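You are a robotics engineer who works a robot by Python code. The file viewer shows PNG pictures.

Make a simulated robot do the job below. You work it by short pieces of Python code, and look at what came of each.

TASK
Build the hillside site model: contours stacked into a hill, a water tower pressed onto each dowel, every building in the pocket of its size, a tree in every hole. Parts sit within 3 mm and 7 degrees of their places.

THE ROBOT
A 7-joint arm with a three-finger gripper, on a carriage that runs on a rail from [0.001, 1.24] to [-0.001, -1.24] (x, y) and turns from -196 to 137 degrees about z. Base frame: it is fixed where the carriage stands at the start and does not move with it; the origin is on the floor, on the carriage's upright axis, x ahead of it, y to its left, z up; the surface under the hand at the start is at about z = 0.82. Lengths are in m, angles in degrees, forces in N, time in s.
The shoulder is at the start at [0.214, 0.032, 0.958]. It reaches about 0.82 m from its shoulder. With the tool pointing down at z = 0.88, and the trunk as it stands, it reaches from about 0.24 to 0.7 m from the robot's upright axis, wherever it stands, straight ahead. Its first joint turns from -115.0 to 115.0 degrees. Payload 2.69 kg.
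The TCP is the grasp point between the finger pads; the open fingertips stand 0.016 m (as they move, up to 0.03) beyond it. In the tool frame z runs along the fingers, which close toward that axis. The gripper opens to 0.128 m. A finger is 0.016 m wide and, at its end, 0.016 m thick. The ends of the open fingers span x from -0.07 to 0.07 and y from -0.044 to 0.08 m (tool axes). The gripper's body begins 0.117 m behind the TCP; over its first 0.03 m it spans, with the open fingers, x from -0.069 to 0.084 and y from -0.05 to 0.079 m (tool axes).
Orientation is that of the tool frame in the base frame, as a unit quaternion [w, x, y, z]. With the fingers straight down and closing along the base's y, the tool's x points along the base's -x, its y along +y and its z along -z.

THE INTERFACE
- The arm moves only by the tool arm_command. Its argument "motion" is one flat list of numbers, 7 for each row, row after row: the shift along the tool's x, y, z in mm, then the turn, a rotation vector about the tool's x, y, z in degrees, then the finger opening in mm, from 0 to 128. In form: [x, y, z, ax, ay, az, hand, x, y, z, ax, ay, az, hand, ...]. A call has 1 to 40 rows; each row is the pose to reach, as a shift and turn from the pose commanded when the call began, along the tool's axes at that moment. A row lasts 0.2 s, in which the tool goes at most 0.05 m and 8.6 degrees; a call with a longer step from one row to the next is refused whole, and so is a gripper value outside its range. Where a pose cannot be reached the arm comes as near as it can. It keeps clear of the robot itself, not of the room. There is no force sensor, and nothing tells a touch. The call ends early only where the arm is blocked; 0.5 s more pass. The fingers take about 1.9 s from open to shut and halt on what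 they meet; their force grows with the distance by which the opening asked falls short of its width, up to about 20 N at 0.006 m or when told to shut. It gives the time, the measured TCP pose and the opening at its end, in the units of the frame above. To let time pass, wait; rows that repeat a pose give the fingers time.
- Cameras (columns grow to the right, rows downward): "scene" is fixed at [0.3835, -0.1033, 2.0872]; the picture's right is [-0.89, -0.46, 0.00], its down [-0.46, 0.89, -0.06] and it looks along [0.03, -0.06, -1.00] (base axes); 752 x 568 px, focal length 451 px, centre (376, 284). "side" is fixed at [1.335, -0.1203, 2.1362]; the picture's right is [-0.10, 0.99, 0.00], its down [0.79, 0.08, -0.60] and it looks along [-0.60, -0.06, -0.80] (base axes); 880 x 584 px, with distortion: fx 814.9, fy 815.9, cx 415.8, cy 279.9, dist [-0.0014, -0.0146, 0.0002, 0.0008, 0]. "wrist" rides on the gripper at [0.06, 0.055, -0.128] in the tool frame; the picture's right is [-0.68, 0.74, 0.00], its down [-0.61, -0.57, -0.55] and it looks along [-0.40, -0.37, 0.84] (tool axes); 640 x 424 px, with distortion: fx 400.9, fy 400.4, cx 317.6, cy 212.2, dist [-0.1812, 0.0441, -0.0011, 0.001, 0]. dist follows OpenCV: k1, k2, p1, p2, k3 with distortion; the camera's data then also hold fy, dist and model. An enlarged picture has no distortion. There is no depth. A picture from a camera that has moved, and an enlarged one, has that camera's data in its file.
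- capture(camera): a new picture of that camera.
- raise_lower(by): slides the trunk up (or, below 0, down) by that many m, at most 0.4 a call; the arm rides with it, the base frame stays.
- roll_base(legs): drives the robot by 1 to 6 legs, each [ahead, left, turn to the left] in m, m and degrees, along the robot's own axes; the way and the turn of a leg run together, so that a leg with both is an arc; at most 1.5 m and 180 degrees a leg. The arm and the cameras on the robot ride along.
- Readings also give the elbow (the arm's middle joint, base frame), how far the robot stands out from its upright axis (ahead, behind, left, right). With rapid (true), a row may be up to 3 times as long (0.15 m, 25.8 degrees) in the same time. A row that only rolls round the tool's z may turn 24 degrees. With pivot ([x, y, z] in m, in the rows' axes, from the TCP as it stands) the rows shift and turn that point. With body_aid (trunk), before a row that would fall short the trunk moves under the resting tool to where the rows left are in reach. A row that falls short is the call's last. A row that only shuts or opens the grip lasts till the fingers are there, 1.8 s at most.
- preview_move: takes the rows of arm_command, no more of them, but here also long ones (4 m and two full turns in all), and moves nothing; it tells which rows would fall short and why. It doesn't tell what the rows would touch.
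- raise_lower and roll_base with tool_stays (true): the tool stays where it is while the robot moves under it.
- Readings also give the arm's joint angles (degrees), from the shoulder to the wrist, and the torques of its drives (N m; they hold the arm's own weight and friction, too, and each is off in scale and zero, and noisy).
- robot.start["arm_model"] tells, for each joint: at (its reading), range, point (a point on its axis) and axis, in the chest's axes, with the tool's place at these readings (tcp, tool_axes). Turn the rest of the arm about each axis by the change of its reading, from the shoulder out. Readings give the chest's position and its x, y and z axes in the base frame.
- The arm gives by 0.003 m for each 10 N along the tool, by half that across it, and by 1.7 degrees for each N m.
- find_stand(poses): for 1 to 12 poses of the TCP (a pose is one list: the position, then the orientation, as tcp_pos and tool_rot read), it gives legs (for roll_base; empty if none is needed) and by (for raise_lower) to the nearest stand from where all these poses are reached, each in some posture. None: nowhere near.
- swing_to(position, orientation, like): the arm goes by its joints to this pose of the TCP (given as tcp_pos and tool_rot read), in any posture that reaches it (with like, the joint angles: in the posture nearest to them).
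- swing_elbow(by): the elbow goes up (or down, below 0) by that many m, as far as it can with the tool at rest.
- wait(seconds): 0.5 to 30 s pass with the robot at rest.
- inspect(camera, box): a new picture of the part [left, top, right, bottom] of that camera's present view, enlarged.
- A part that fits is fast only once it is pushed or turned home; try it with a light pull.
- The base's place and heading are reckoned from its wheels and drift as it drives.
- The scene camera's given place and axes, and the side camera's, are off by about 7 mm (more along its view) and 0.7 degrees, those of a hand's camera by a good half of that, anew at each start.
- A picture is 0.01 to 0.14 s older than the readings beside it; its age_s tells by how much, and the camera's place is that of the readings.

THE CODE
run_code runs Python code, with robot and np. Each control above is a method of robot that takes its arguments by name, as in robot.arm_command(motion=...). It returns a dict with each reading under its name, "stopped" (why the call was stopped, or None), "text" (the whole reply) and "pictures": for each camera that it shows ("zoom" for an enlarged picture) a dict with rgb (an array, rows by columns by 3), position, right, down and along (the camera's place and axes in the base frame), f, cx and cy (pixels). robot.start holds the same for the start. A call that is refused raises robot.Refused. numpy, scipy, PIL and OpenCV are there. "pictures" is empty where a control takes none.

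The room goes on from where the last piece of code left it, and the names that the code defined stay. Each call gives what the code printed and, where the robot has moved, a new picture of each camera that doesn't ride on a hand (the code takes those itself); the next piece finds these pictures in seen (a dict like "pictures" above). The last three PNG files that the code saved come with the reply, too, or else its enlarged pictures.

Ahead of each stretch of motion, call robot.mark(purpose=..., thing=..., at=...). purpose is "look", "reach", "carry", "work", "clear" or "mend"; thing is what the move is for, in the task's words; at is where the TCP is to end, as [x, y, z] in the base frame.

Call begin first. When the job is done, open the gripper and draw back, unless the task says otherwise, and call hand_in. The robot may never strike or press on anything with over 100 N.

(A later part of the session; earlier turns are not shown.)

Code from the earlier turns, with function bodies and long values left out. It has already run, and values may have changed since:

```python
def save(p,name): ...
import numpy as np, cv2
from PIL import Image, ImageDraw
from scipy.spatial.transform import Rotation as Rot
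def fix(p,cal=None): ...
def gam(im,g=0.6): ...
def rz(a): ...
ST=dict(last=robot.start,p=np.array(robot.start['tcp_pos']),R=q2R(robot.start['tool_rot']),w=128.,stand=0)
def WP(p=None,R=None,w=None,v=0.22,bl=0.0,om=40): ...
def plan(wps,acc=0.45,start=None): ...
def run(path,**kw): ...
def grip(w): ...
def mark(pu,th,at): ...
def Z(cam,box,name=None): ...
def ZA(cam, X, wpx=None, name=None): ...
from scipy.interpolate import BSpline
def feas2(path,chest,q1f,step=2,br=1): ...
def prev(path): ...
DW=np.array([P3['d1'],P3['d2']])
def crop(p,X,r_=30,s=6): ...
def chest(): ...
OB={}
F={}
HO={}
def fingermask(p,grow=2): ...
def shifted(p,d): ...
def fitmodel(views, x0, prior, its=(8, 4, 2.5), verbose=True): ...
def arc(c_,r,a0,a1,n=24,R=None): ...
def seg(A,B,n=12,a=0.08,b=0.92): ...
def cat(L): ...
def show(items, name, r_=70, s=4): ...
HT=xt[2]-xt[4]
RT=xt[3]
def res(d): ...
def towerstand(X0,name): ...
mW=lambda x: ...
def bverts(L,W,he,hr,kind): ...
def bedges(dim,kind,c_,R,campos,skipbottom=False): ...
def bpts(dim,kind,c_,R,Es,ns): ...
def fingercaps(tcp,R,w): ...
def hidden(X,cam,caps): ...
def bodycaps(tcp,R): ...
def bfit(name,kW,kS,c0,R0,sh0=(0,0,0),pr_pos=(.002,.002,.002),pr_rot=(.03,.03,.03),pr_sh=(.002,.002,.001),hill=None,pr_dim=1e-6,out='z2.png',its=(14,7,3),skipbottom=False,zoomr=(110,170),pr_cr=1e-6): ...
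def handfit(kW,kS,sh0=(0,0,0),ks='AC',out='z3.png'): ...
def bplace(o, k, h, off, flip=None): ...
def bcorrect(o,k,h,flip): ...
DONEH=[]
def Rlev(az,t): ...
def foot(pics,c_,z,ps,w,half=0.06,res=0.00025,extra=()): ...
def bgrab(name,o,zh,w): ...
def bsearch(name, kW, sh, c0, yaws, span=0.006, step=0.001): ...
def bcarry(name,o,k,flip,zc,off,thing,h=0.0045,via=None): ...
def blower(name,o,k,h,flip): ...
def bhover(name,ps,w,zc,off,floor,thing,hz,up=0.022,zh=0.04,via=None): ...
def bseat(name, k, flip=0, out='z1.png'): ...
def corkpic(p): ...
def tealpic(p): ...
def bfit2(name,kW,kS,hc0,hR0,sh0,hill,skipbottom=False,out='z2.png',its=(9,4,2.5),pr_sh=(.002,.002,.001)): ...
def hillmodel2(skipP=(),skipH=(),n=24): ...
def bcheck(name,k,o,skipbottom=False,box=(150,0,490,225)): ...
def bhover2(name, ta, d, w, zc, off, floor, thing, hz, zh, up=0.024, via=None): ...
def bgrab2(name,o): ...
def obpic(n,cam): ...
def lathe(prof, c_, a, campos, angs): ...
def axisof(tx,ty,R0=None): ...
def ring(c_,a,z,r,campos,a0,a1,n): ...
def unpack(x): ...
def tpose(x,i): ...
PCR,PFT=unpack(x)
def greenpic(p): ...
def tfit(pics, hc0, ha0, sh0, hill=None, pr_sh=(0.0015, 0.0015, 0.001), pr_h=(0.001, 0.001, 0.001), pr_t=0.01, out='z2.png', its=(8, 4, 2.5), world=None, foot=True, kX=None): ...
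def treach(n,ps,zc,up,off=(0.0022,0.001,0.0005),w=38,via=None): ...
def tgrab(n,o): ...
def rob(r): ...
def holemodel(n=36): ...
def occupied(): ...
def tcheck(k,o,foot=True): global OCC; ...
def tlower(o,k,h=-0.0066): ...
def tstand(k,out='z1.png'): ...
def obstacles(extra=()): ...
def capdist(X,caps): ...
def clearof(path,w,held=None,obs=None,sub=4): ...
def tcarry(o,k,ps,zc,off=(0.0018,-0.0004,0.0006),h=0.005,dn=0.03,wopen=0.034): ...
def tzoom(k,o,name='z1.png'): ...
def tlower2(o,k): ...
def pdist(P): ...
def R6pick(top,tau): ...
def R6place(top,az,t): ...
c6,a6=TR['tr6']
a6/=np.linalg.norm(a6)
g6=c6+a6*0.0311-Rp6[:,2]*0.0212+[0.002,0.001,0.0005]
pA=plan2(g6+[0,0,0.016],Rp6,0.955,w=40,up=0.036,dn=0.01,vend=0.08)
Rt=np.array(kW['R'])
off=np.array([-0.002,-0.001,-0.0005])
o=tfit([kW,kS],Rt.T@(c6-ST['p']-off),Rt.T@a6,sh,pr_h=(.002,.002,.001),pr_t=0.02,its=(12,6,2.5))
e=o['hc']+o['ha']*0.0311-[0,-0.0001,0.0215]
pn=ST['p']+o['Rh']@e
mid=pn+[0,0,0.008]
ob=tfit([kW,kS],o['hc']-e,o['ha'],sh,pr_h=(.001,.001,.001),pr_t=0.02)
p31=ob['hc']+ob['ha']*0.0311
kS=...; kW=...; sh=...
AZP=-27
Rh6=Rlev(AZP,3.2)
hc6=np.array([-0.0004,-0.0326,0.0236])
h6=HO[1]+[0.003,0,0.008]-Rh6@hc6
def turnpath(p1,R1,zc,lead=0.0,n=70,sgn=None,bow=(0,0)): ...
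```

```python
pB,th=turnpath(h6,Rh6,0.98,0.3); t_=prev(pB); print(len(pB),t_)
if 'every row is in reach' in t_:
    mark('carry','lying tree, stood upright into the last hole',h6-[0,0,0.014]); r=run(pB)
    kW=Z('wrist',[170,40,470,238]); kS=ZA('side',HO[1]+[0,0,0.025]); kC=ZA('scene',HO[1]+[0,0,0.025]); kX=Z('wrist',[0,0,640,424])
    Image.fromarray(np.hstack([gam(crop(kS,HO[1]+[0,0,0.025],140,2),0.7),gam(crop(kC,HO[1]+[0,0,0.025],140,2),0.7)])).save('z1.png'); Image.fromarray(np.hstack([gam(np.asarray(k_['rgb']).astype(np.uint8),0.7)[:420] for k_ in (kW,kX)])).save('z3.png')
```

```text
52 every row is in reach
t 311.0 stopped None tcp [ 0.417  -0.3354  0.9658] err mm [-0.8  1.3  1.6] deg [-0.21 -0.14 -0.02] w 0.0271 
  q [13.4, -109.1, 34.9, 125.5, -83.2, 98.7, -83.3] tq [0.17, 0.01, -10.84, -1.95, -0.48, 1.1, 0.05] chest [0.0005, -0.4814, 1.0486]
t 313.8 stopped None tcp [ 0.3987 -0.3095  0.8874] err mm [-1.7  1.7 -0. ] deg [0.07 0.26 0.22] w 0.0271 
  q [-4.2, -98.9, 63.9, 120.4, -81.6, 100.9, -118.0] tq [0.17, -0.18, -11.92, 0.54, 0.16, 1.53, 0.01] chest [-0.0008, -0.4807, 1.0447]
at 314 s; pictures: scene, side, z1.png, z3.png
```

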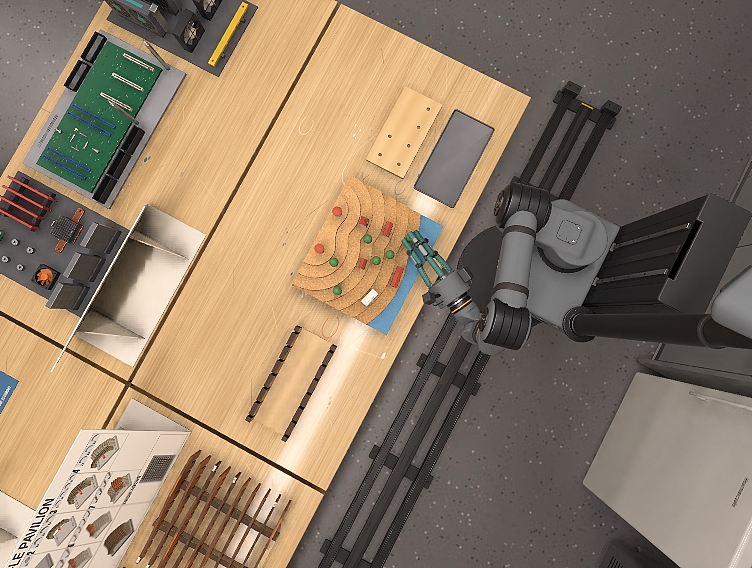

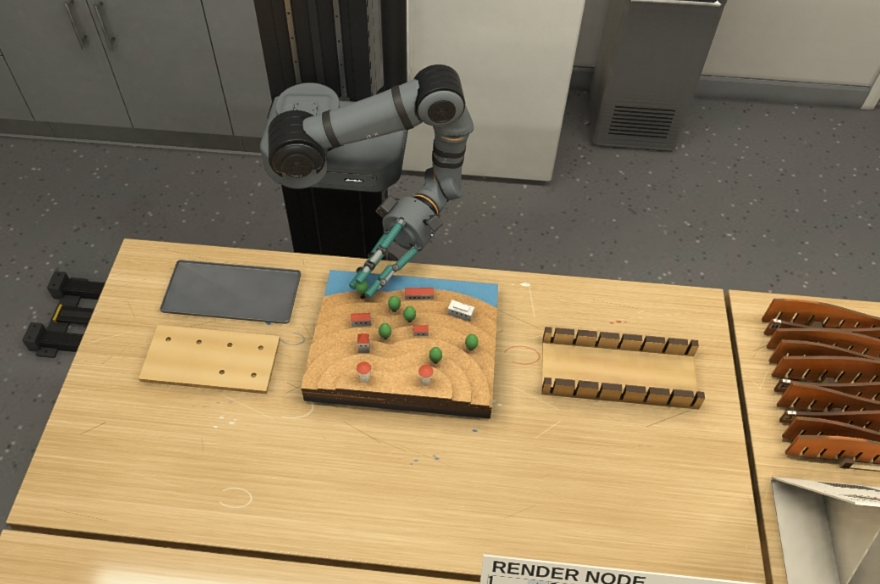

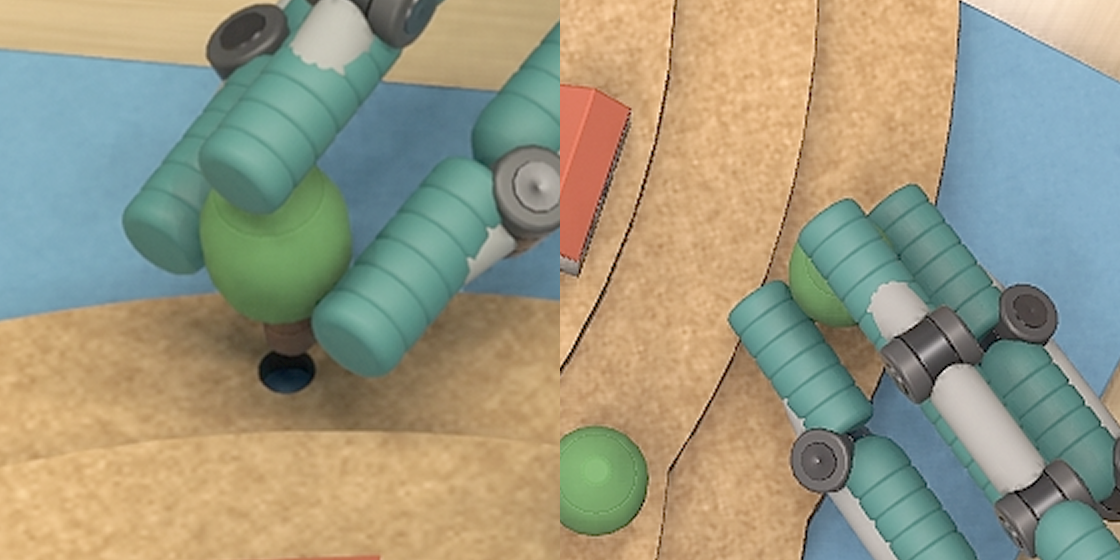

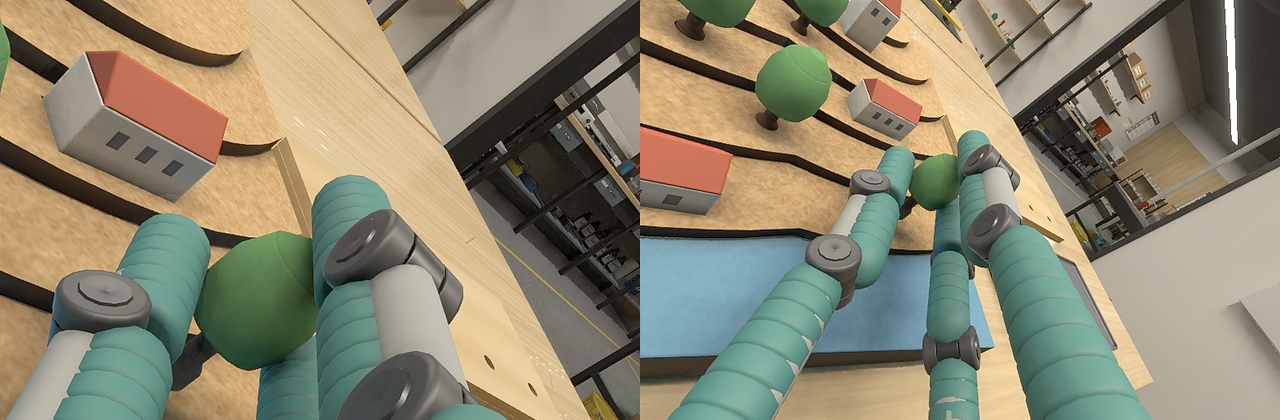

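```python
src13='''
def gens(c_,a,z0,r0,z1,r1,cam,n=6):
    d=cam-(c_+a*z0); da=d@a; dp=d-a*da; Lp=np.linalg.norm(dp); e1=dp/Lp; e2=np.cross(a,e1); k=(r1-r0)/(z1-z0)
    cs=np.clip((r0+k*da)/Lp,-1,1); sn=np.sqrt(1-cs*cs)
    return cat([seg(c_+a*z0+r0*(cs*e1+s*sn*e2),c_+a*z1+r1*(cs*e1+s*sn*e2),n,0.15,0.85) for s in (1,-1)])
def tfit3(kW,kS,kC,hc0,ha0,sh0,foot=True,its=(10,5,2.5),out='z2.png',pr_h=.001,pr_t=0.03):
    tcp=np.array(kW['tcp']); Rt=np.array(kW['R']); sh0=np.array(sh0,float); ha0=np.array(ha0,float); ha0/=np.linalg.norm(ha0)
    e1=np.cross(ha0,[1,0,0]); e1/=np.linalg.norm(e1); Rb=np.stack([e1,np.cross(ha0,e1),ha0],1)
    def pose(x):
        a=Rt@axisof(x[6],x[7],Rb); return tcp+x[:3]+Rt@(x[3:6]+ha0*0.028)-a*0.028,a
    x0=np.array([*sh0,*hc0,0,0,0.0298,0],float); c0,a0=pose(x0); rf=kW['w']/2+0.0081
    U=[np.array([np.cos(np.radians(a))*rf-0.00005,np.sin(np.radians(a))*rf-0.00015,0]) for a in (90,-30,210)]
    allc=fingercaps(tcp+sh0,Rt,kW['w']); fc=[[(tcp+sh0+Rt@(u+[0,0,-0.008]),tcp+sh0+Rt@(u+[0,0,0.026]),0.0086)]+[(A,B,r-0.001) for A,B,r in allc[5*i+1:5*i+5]] for i,u in enumerate(U)]; caps=sum(fc,[])
    crown=[(c0+a0*0.027,c0+a0*0.034,0.0122)]; views=[]; items=[]
    for p in (kW,kS,kC):
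        cf=(lambda x:shifted(kW,x[:3])) if p is kW else (lambda q:lambda x:q)(fix(p)); cp=cf(x0)['position']; mk=fingermask(p,1); it=[]; gp=greenpic(p); tp=tealpic(p)
        def add(pic,fun,occ,mask,cf=cf,cp=cp,it=it):
            keep=~hidden(fun(x0)[0],cp,occ)
            if keep.sum(): mf=lambda x:tuple(a[keep] for a in fun(x)); views.append((pic,cf,mf,mask)); it.append(mf)
        add(gp,(lambda cp:lambda x:cat([lathe(PCR,*pose(x),cp,np.arange(0,360,6.))]+([gens(*pose(x),*PCR[i],*PCR[i+1],cp,5) for i in (1,2,3)] if abs(a0@(cp-c0))/np.linalg.norm(cp-c0)<0.9 else [])))(cp),caps,None)
        if p is not kC:
            add(p,(lambda cp:lambda x:cat(([lathe(PFT,*pose(x),cp,np.arange(100,261,10.))] if foot else [])+[gens(*pose(x),0.0015 if foot else 0.005,PFT[1,1],0.007,PFT[1,1],cp,6),gens(*pose(x),0.009,0.0026,0.016,0.0026,cp,7)]))(cp),caps+crown,mk)
            add(p,(lambda cp:lambda x:ring(*pose(x),PCR[4,0],PCR[4,1],cp,-80,80,16))(cp),caps,mk)
        if p is not kW:
            for i,u in enumerate(U):
                def ff(x,u=u,cp=cp):
                    b_=tcp+x[:3]+Rt@(u*(1+x[9]/rf)); return cat([gens(b_,Rt[:,2],0.006,0.008,0.027,0.008,cp,10),lathe([[0.01,0.008],[x[8]-0.002,0.008],[x[8]-0.0006,0.0074],[x[8],0.006]],b_,Rt[:,2],cp,np.arange(-80,81,10.))])
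                X=ff(x0)[0]; others=sum([fc[j] for j in range(3) if j!=i],[]); e=(X-cp)/np.linalg.norm(X-cp,axis=1)[:,None]
                keep=~hidden(X,cp,others+crown)&~hidden(X+e*0.06,cp,others+crown)
                if keep.sum(): mf=(lambda ff,keep:lambda x:tuple(a[keep] for a in ff(x)))(ff,keep); views.append((p,cf,mf,None)); it.append(mf)
        items.append((p,cf,it))
    x=fitmodel(views,x0,[.002,.002,.002,pr_h,pr_h,pr_h,pr_t,pr_t,.0005,.0003],its=its); c_,a=pose(x)
    show([(p,cf(x),c_+a*0.022,[m(x)[0] for m in it]) for p,cf,it in items],out,[130,105,80],2)
    o=dict(x=x,c=c_,a=a,tcp=tcp+x[:3],Rh=Rt,hc=Rt.T@(c_-tcp-x[:3]),ha=Rt.T@a); o['off']=o['tcp']-ST['p']
    print('foot - hole',np.round((c_-HO[1])*1000,2),'lean deg',np.round(np.degrees(a[:2]),2),'in hand',np.round(o['hc']*1000,2),np.round(o['ha'],3),'true - cmd',np.round(o['off']*1000,2),'tip',np.round(x[8:]*1000,2)); return o
def t6check(o,foot=True,its=(6,3,2)):
    kW=Z('wrist',[190,90,430,249]); kS=ZA('side',HO[1]+[0,0,0.025]); kC=ZA('scene',HO[1]+[0,0,0.025])
    return tfit3(kW,kS,kC,o['hc'],o['ha'],ST['p']+o['off']-np.array(kW['tcp']),foot,its)
'''
exec(src13)
o2=t6check(dict(hc=hc6,ha=[-0.009,0.998,-0.056],off=np.array([-0.002,0.001,0])),its=(12,6,3)); o2=t6check(o2)
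```

```text
fit: points [45, 12, 10, 53, 18, 14, 5, 34, 27, 26, 12, 34, 20] median px 0.27
foot - hole [-0.82  0.99  8.26] lean deg [ 1.54 -2.17] in hand [  0.17 -32.55  21.62] [-0.023  1.    -0.02 ] true - cmd [-2.17 -0.55  0.21] tip [29.23  0.05]
fit: points [45, 12, 9, 51, 17, 14, 5, 33, 27, 25, 15, 33, 20] median px 0.26
foot - hole [-0.84  1.01  8.28] lean deg [ 1.59 -2.21] in hand [  0.19 -32.52  21.52] [-0.023  1.    -0.019] true - cmd [-2.11 -0.59  0.2 ] tip [29.15  0.04]
at 314 s; pictures: z2.png
```

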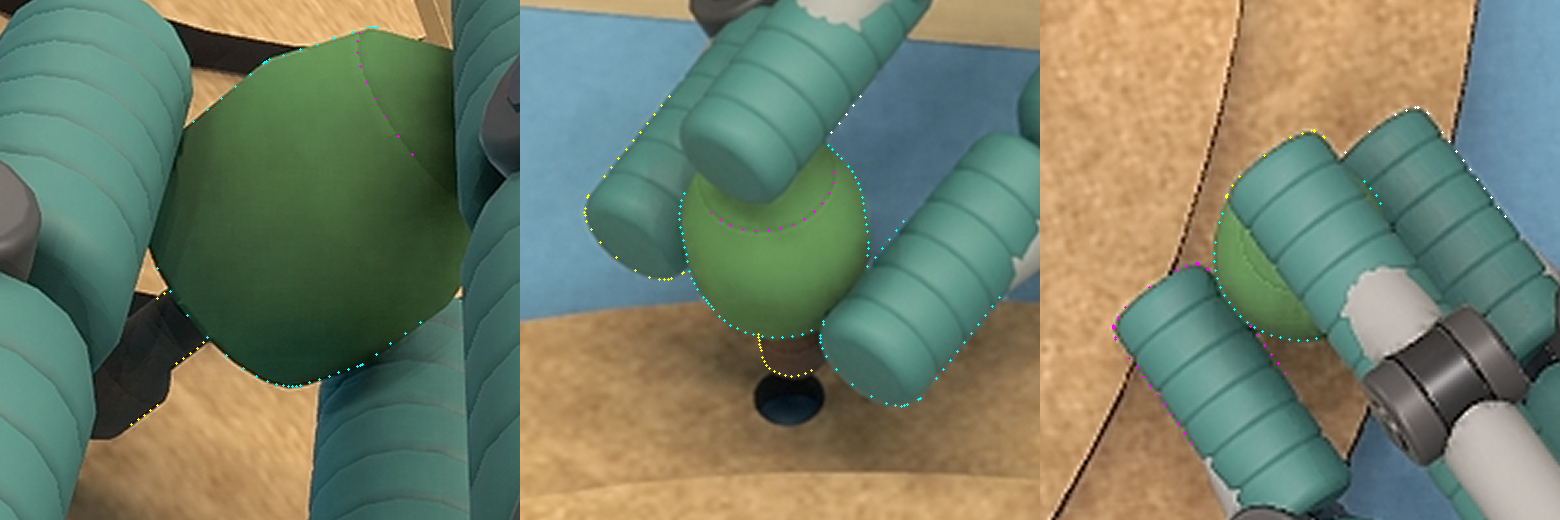

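```python
fw=rz(AZP)[:,0]; at=np.array([0,0,1.])+fw*np.radians(1.6); at/=np.linalg.norm(at)
Q=Rot.from_rotvec(np.cross(o2['a'],at)).as_matrix(); arm=o2['c']-o2['tcp']; Rn=Q@ST['R']
pn=ST['p']+(HO[1]+[0,0,0.0008]-o2['c'])+arm-Q@arm; print((pn-ST['p'])*1000)
r=run([(pn+[0,0,0.0055],Rn,0),(pn+[0,0,0.002],Rn,0),(pn,Rn,0)])
o3=t6check(o2)
ks=ZA('side',HO[1]); Image.fromarray(gam(crop(ks,HO[1],40,10),0.5)).save('z1.png')
```

```text
[ 0.7307 -0.1474 -7.7705]
t 314.8 stopped None tcp [ 0.4    -0.3105  0.8795] err mm [-1.1  0.9 -0.2] deg [0.06 0.38 0.15] w 0.0271 
  q [-5.0, -98.0, 66.5, 119.2, -81.7, 100.9, -118.2] tq [0.23, -0.05, -11.89, 0.73, 0.11, 1.58, 0.06] chest [-0.0008, -0.4807, 1.0447]
fit: points [45, 12, 9, 51, 18, 14, 5, 33, 27, 27, 15, 33, 20] median px 0.26
foot - hole [-0.15  0.14  0.67] lean deg [ 1.35 -0.34] in hand [  0.17 -32.36  21.38] [-0.018  1.    -0.022] true - cmd [-2.17 -0.43 -0.14] tip [28.87  0.07]
at 315 s; pictures: scene, side, z2.png, z1.png
```

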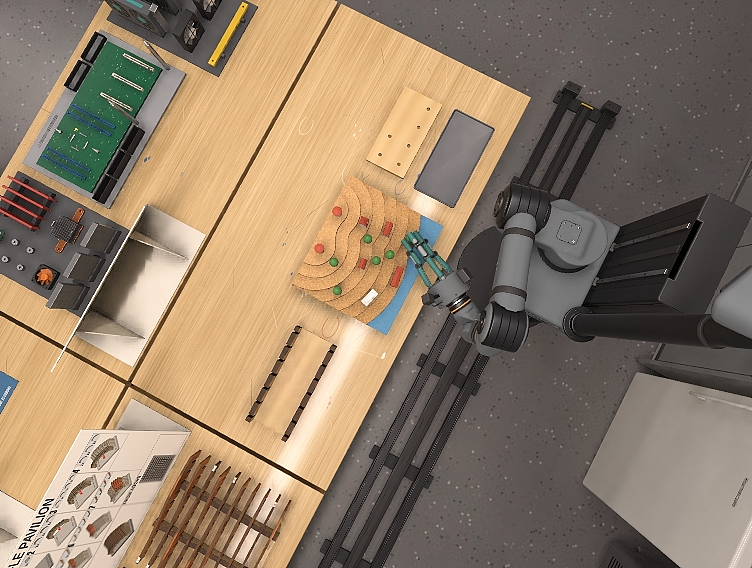

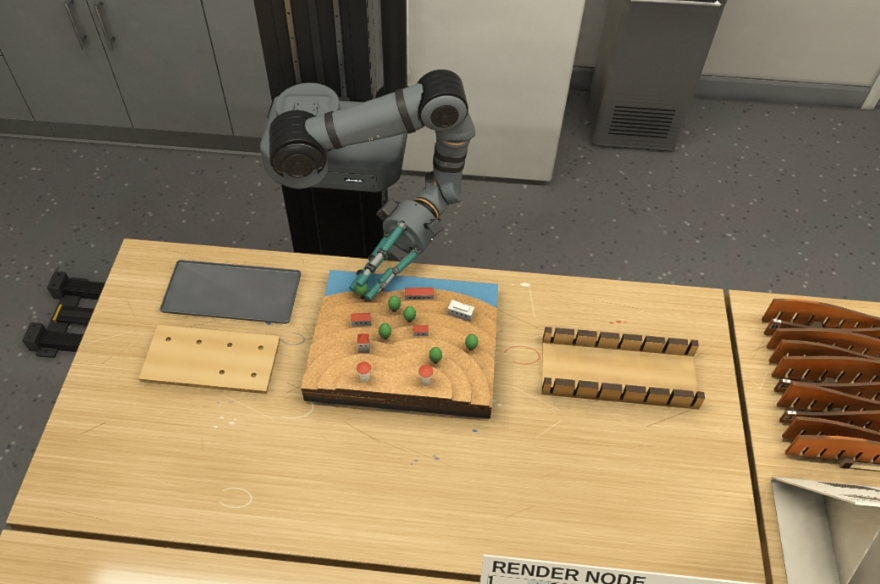

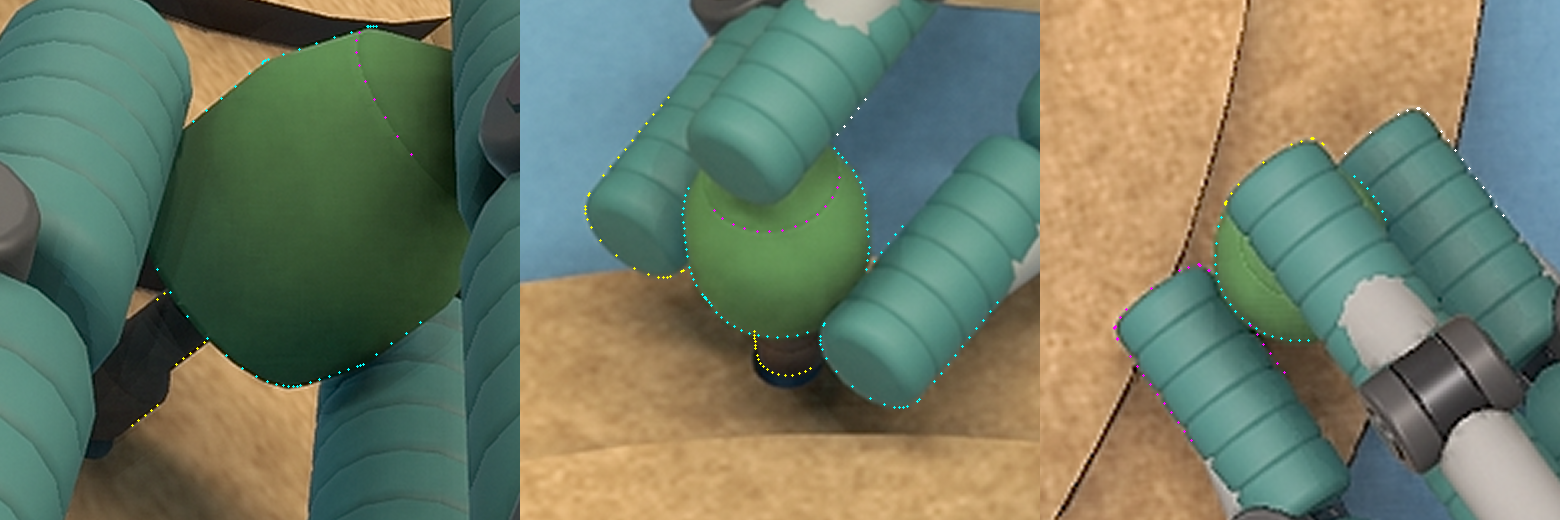

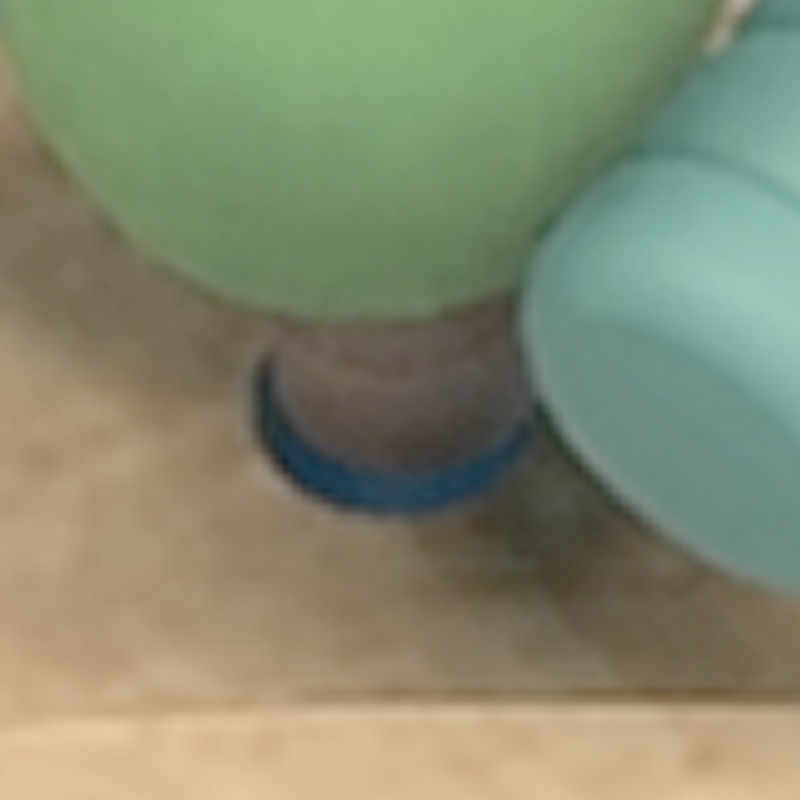

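```python
pn=ST['p']+[0.0001,-0.0001,-0.0052]
r=run([(pn+[0,0,h_],ST['R'],0) for h_ in (0.004,0.0025,0.001,0)]); o4=t6check(o3,False)
ks=ZA('side',HO[1]); kX=Z('wrist',[60,100,360,299]); Image.fromarray(np.hstack([gam(crop(ks,HO[1],53,4),0.5),cv2.resize(gam(np.asarray(kX['rgb']).astype(np.uint8),0.6),(640,424))])).save('z1.png')
```

```text
t 315.9 stopped None tcp [ 0.3989 -0.3115  0.8748] err mm [-2.3 -0.   0.3] deg [0.06 0.38 0.15] w 0.0271 
  q [-5.1, -97.9, 67.5, 118.6, -81.5, 100.6, -117.7] tq [-0.25, 0.07, -11.77, 0.47, 0.14, 1.67, 0.07] chest [-0.0008, -0.4806, 1.0446]
fit: points [45, 13, 9, 50, 5, 13, 5, 33, 27, 27, 15, 32, 20] median px 0.27
foot - hole [ 0.25 -0.37 -3.88] lean deg [ 1.15 -0.09] in hand [  0.05 -32.34  21.63] [-0.017  0.999 -0.028] true - cmd [-1.98 -0.61  0.54] tip [28.96  0.04]
at 316 s; pictures: scene, side, z2.png, z1.png
```

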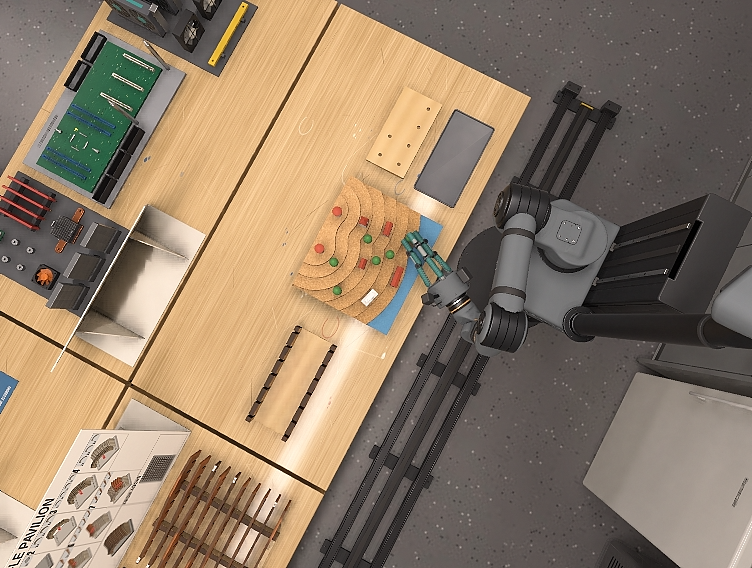

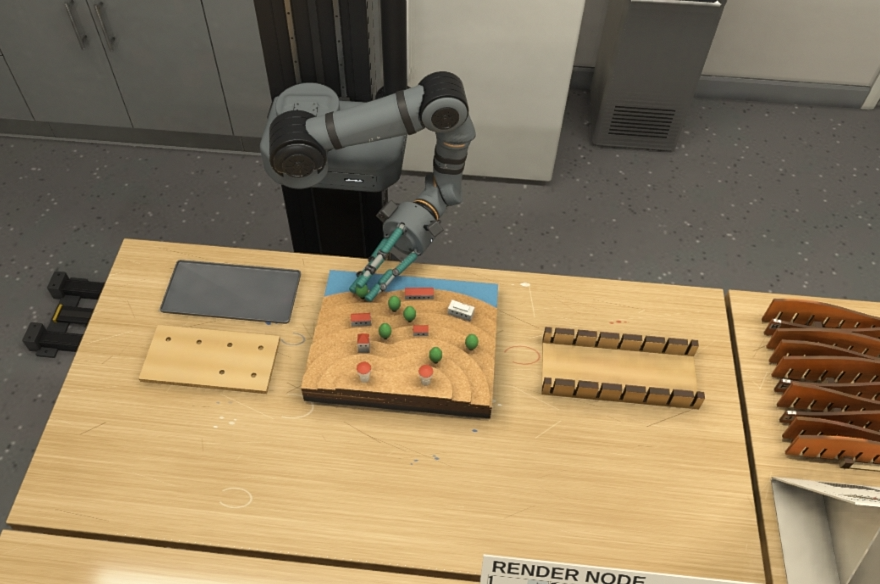

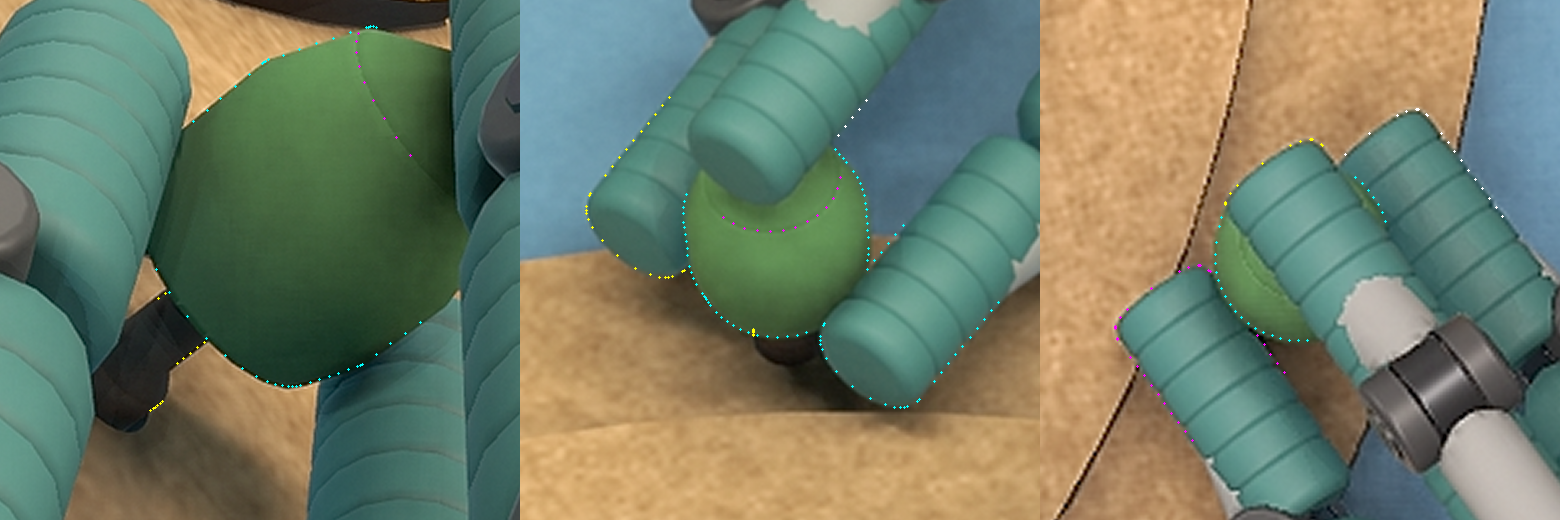

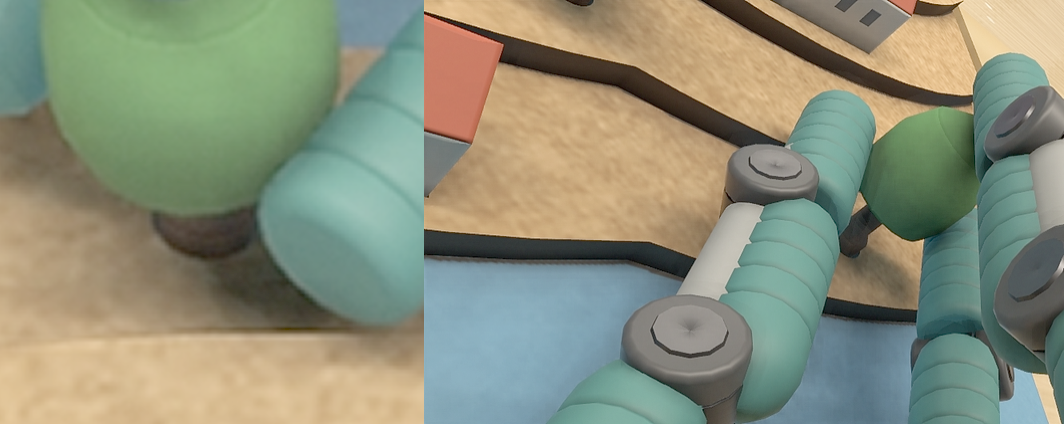

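```python
zt=ST['R'][:,2]; endp=ST['p']-zt*0.05+[0,0,0.13]
mark('clear','last tree and the finished model',endp); r=grip(37)
kW=Z('wrist',[190,90,430,249]); kS=ZA('side',HO[1]+[0,0,0.025]); kC=ZA('scene',HO[1]+[0,0,0.025]); Rt=np.array(kW['R'])
o5=tfit3(kW,kS,kC,Rt.T@(HO[1]-[0,0,0.006]-o4['tcp']),Rt.T@[0,0,1],ST['p']+o4['off']-np.array(kW['tcp']),False,(10,5,2.5))
pR=plan([WP(ST['p']-zt*0.024+[0,0,0.002],v=0.06,bl=0.0),WP(ST['p']-zt*0.04+[0,0,0.012],v=0.12,bl=0.012),WP(ST['p']-zt*0.046+[0,0,0.06],v=0.2,bl=0.02),WP(endp,w=80,v=0.2)])
DONEH.append(1); print(len(pR),prev(pR),clearof(pR,0.037)); print([(np.round(p,3).tolist(),w) for p,R,w in pR])
```

```text
t 316.5 stopped None tcp [ 0.3988 -0.3117  0.875 ] err mm [-2.4 -0.2  0.5] deg [0.08 0.2  0.11] w 0.0368 
  q [-5.1, -97.9, 67.5, 118.6, -81.5, 100.6, -117.7] tq [-0.36, 0.16, -11.55, 0.54, 0.07, 1.44, 0.03] chest [-0.0009, -0.4807, 1.0447]
fit: points [80, 15, 16, 70, 12, 15, 6, 37, 29, 21, 21, 37, 37] median px 0.26
foot - hole [-0.34 -0.32 -6.41] lean deg [ 0.35 -0.34] in hand [  0.05 -34.75  21.61] [-0.026  0.999 -0.037] true - cmd [-2.48 -0.56  0.37] tip [29.79  0.06]
9 every row is in reach {'Blong': np.float64(18.8), 'tree2': np.float64(27.0), 'tree1': np.float64(1.5)}
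[([0.395, -0.308, 0.875], 37.0), ([0.386, -0.304, 0.877], 37.0), ([0.379, -0.3, 0.878], 37.0), ([0.37, -0.296, 0.885], 37.0), ([0.363, -0.292, 0.908], 37.0), ([0.36, -0.29, 0.944], 80.0), ([0.358, -0.29, 0.978], 80.0), ([0.357, -0.289, 0.999], 80.0), ([0.357, -0.289, 1.007], 80.0)]
at 317 s; pictures: scene, side, z2.png
```

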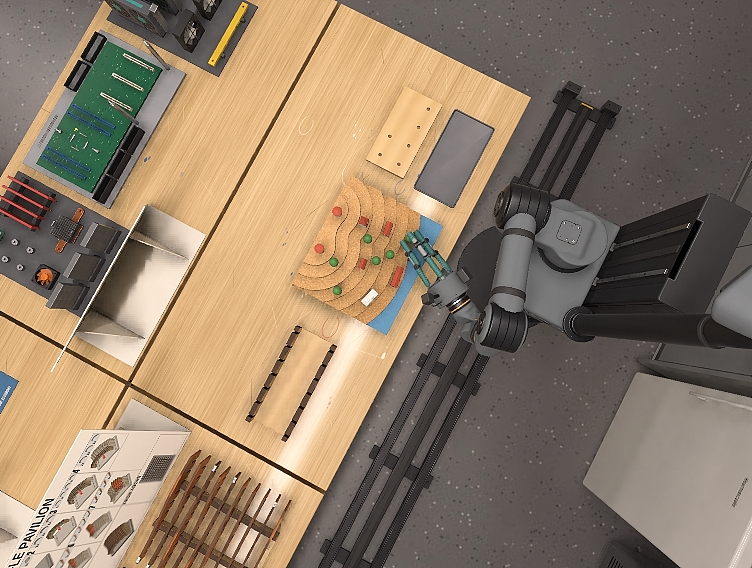

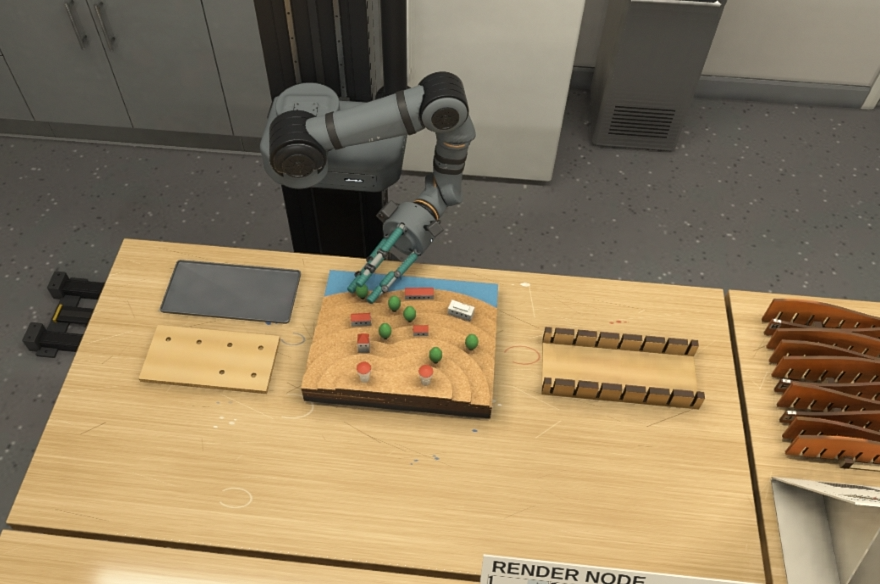

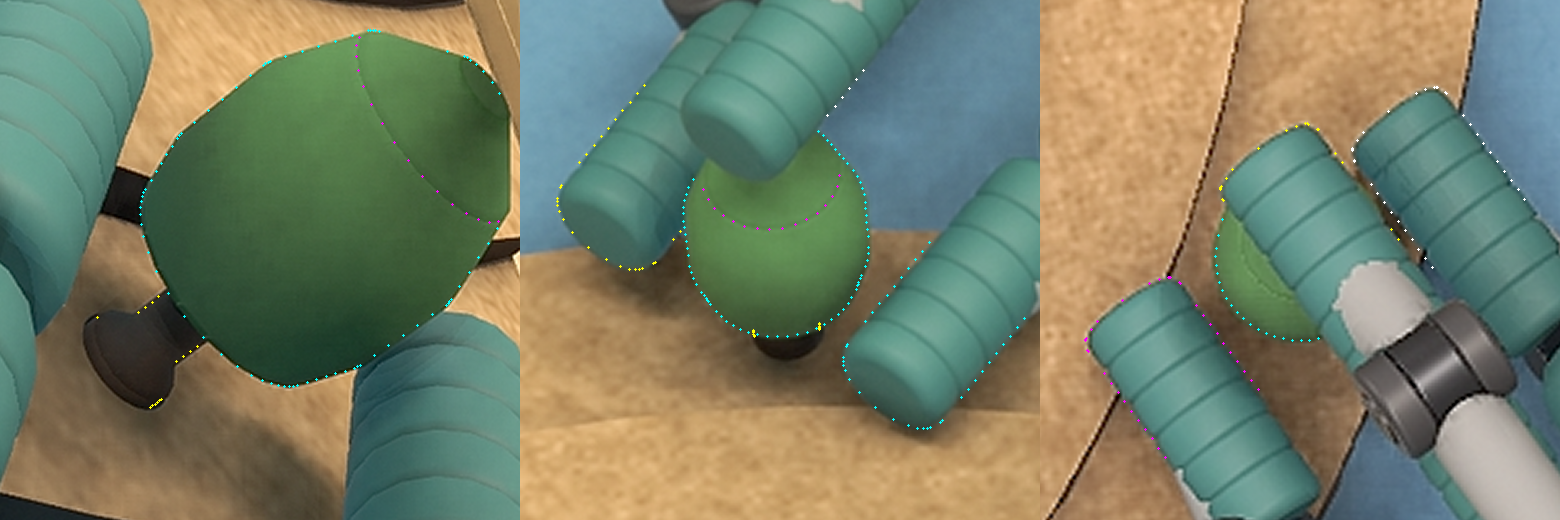

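```python
r=run(pR)
for k in (1,2,3,4,5,6): tstand(k,'t%d.png'%k)
for n,k in (('Blong',1),('Bwhite',2),('Bmed',3),('Bsmall',4),('Btall',5)): bseat(n,k,0,'b%d.png'%k)
for d in (0,1): towerstand(np.array([*DW[d][:2],0.8817]),'w%d.png'%d)
a_=Z('side',[290,262,520,422]); b_=Z('scene',[255,165,485,339]); save(a_,'z1.png'); save(b_,'z2.png')
c_=Z('wrist',[0,0,640,424]); save(c_,'z3.png')
```

```text
t 318.8 stopped None tcp [ 0.3535 -0.2899  1.0057] err mm [-3.2 -1.1 -0.8] deg [-0.02  0.04  0.04] w 0.0802 
  q [-16.9, -93.9, 41.2, 128.6, -81.6, 117.0, -137.4] tq [-0.54, 0.38, -10.07, -0.45, -0.33, 1.35, 0.03] chest [-0.0006, -0.4805, 1.0482]
fit: points [45, 10, 45, 14] median px 0.45
hole 1 seat error mm [-0.36 -0.45 -0.01] lean deg [0.89 0.64]
fit: points [45, 13, 45, 14] median px 0.48
hole 2 seat error mm [-0.6  -0.29 -0.25] lean deg [0.75 1.22]
fit: points [45, 14, 45, 14] median px 0.29
hole 3 seat error mm [-0.38 -0.52 -0.24] lean deg [1.18 0.76]
fit: points [45, 14, 45, 14] median px 0.48
hole 4 seat error mm [-0.3  -0.48 -0.02] lean deg [0.85 1.06]
fit: points [45, 13, 45, 14] median px 0.46
hole 5 seat error mm [-0.27  0.61 -0.1 ] lean deg [-0.02 -1.21]
fit: points [45, 13, 45, 14] median px 0.39
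hole 6 seat error mm [-0.32  0.41 -0.44] lean deg [ 0.24 -2.02]
fit: points [70, 80] median px 0.27
Blong seat error mm [-0.33 -0.41 -0.3 ] deg [-0.48 -0.61  0.31]
fit: points [40, 40] median px 0.04
Bwhite seat error mm [-0.41  0.19  0.09] deg [-0.07  0.65  0.22]
fit: points [70, 80] median px 0.45
Bmed seat error mm [ 0.69 -0.66  0.38] deg [-0.99 -1.99  0.68]
fit: points [70, 80] median px 0.28
Bsmall seat error mm [-0.24  0.16 -0.38] deg [-0.33 -0.48  0.48]
fit: points [70, 73] median px 0.29
Btall seat error mm [ 0.44 -0.43 -0.43] deg [-0.41 -1.69  0.27]
fit: points [52, 36] median px 0.19
rim - seated rim [-0.1402 -0.0405  1.8568] foot xy [ 0.0193 -0.1919]
fit: points [52, 36] median px 0.21
rim - seated rim [-0.2552  0.074   1.8318] foot xy [-0.1007 -0.0568]
at 319 s; pictures: scene, side, z1.png, z2.png, z3.png
```

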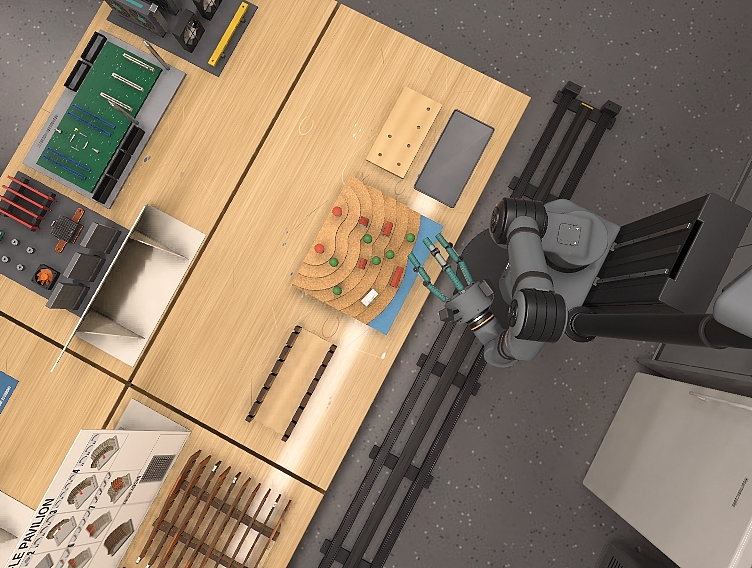

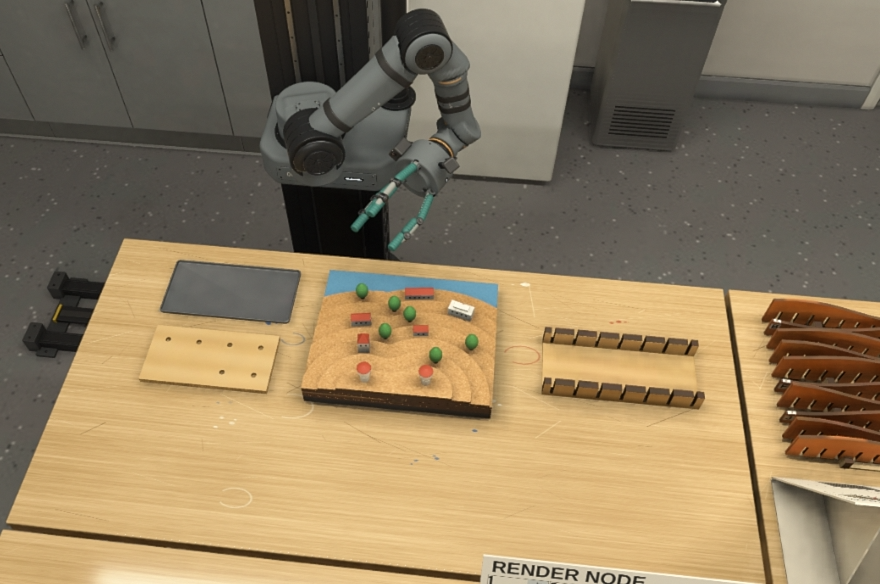

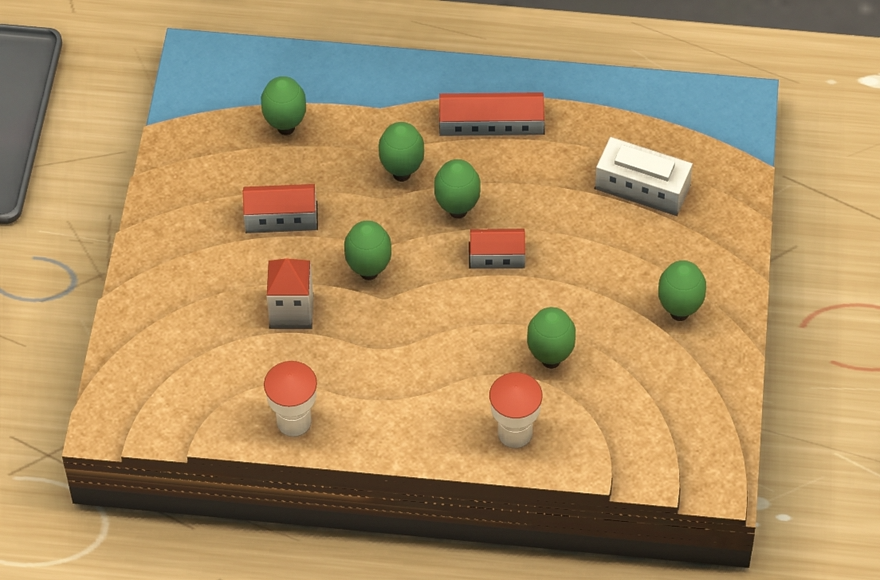

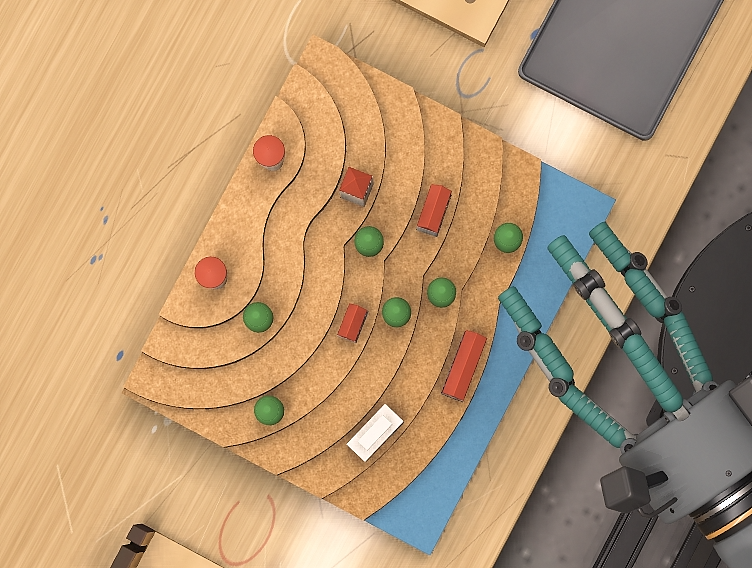

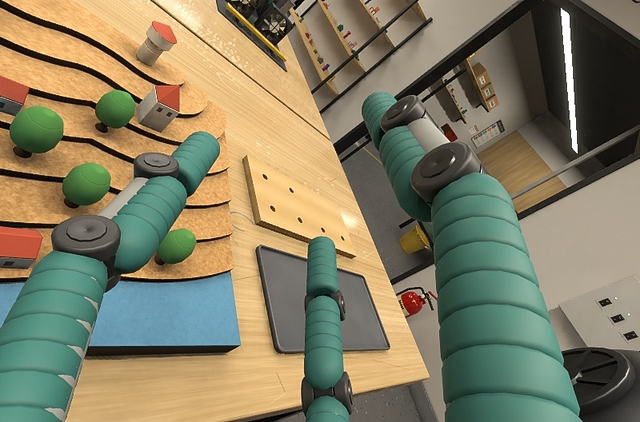

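```python
for n in ('T1','T2'):
    X0=np.array(OB[n][0],float); pS,pC=obpic(n,'side'),obpic(n,'scene'); 
    zf=0.8194 if n=='T1' else 0.8234
    X=np.array([*np.array(F[n][0])[:2],zf+HT+0.0015]) if n in F else np.array([*X0[:2],zf+HT+0.0015])
    mS=lambda x:arc(x[:3],RT,0,350,36)
    x=fitmodel([(pS,lambda x:fix(pS),mS,None),(pC,lambda x:fix(pC),mS,None)],X,[.003,.003,.003],its=(8,4,2.5)); print(n,'rim above its floor at the start - HT',(x[2]-zf-HT)*1000)
kz=ZA('wrist',np.array([*DW[0][:2],0.895]),107)
cs=[gam(crop(ZA('side',X),X,100,2),0.6) for X in (np.array([0.645,-0.385,0.85]),np.array([0.635,-0.07,0.85]))]
Image.fromarray(np.hstack([gam(np.asarray(kz['rgb']).astype(np.uint8),0.8)[:400]]+cs)).save('z1.png')
```

```text
fit: points [36, 36] median px 0.03
T1 rim above its floor at the start - HT 0.826499642118117
fit: points [36, 36] median px 0.23
T2 rim above its floor at the start - HT 0.9483963521463856
at 319 s; pictures: z1.png
```

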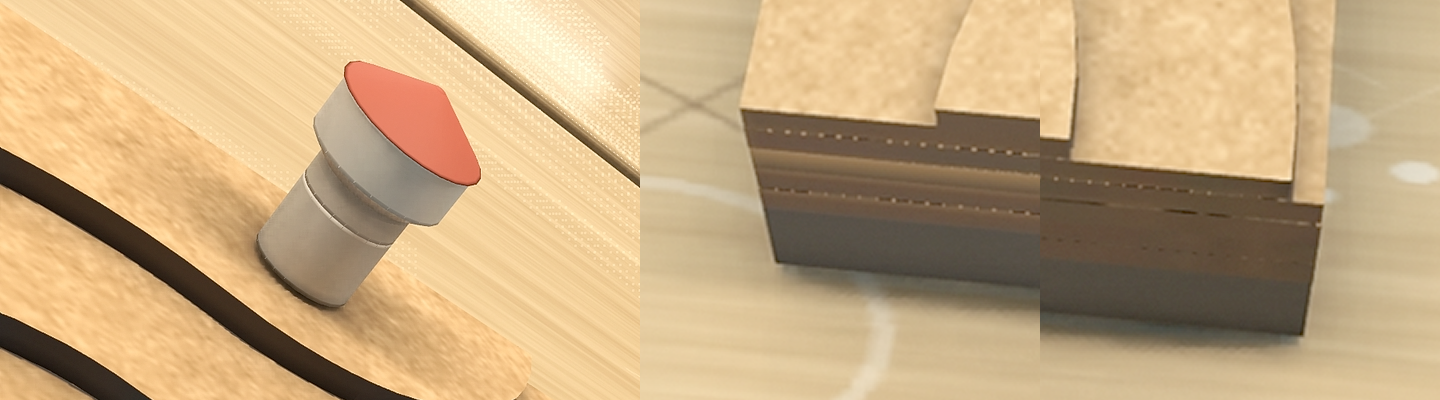

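Request:
hand_in()

```text
Handed in.
```

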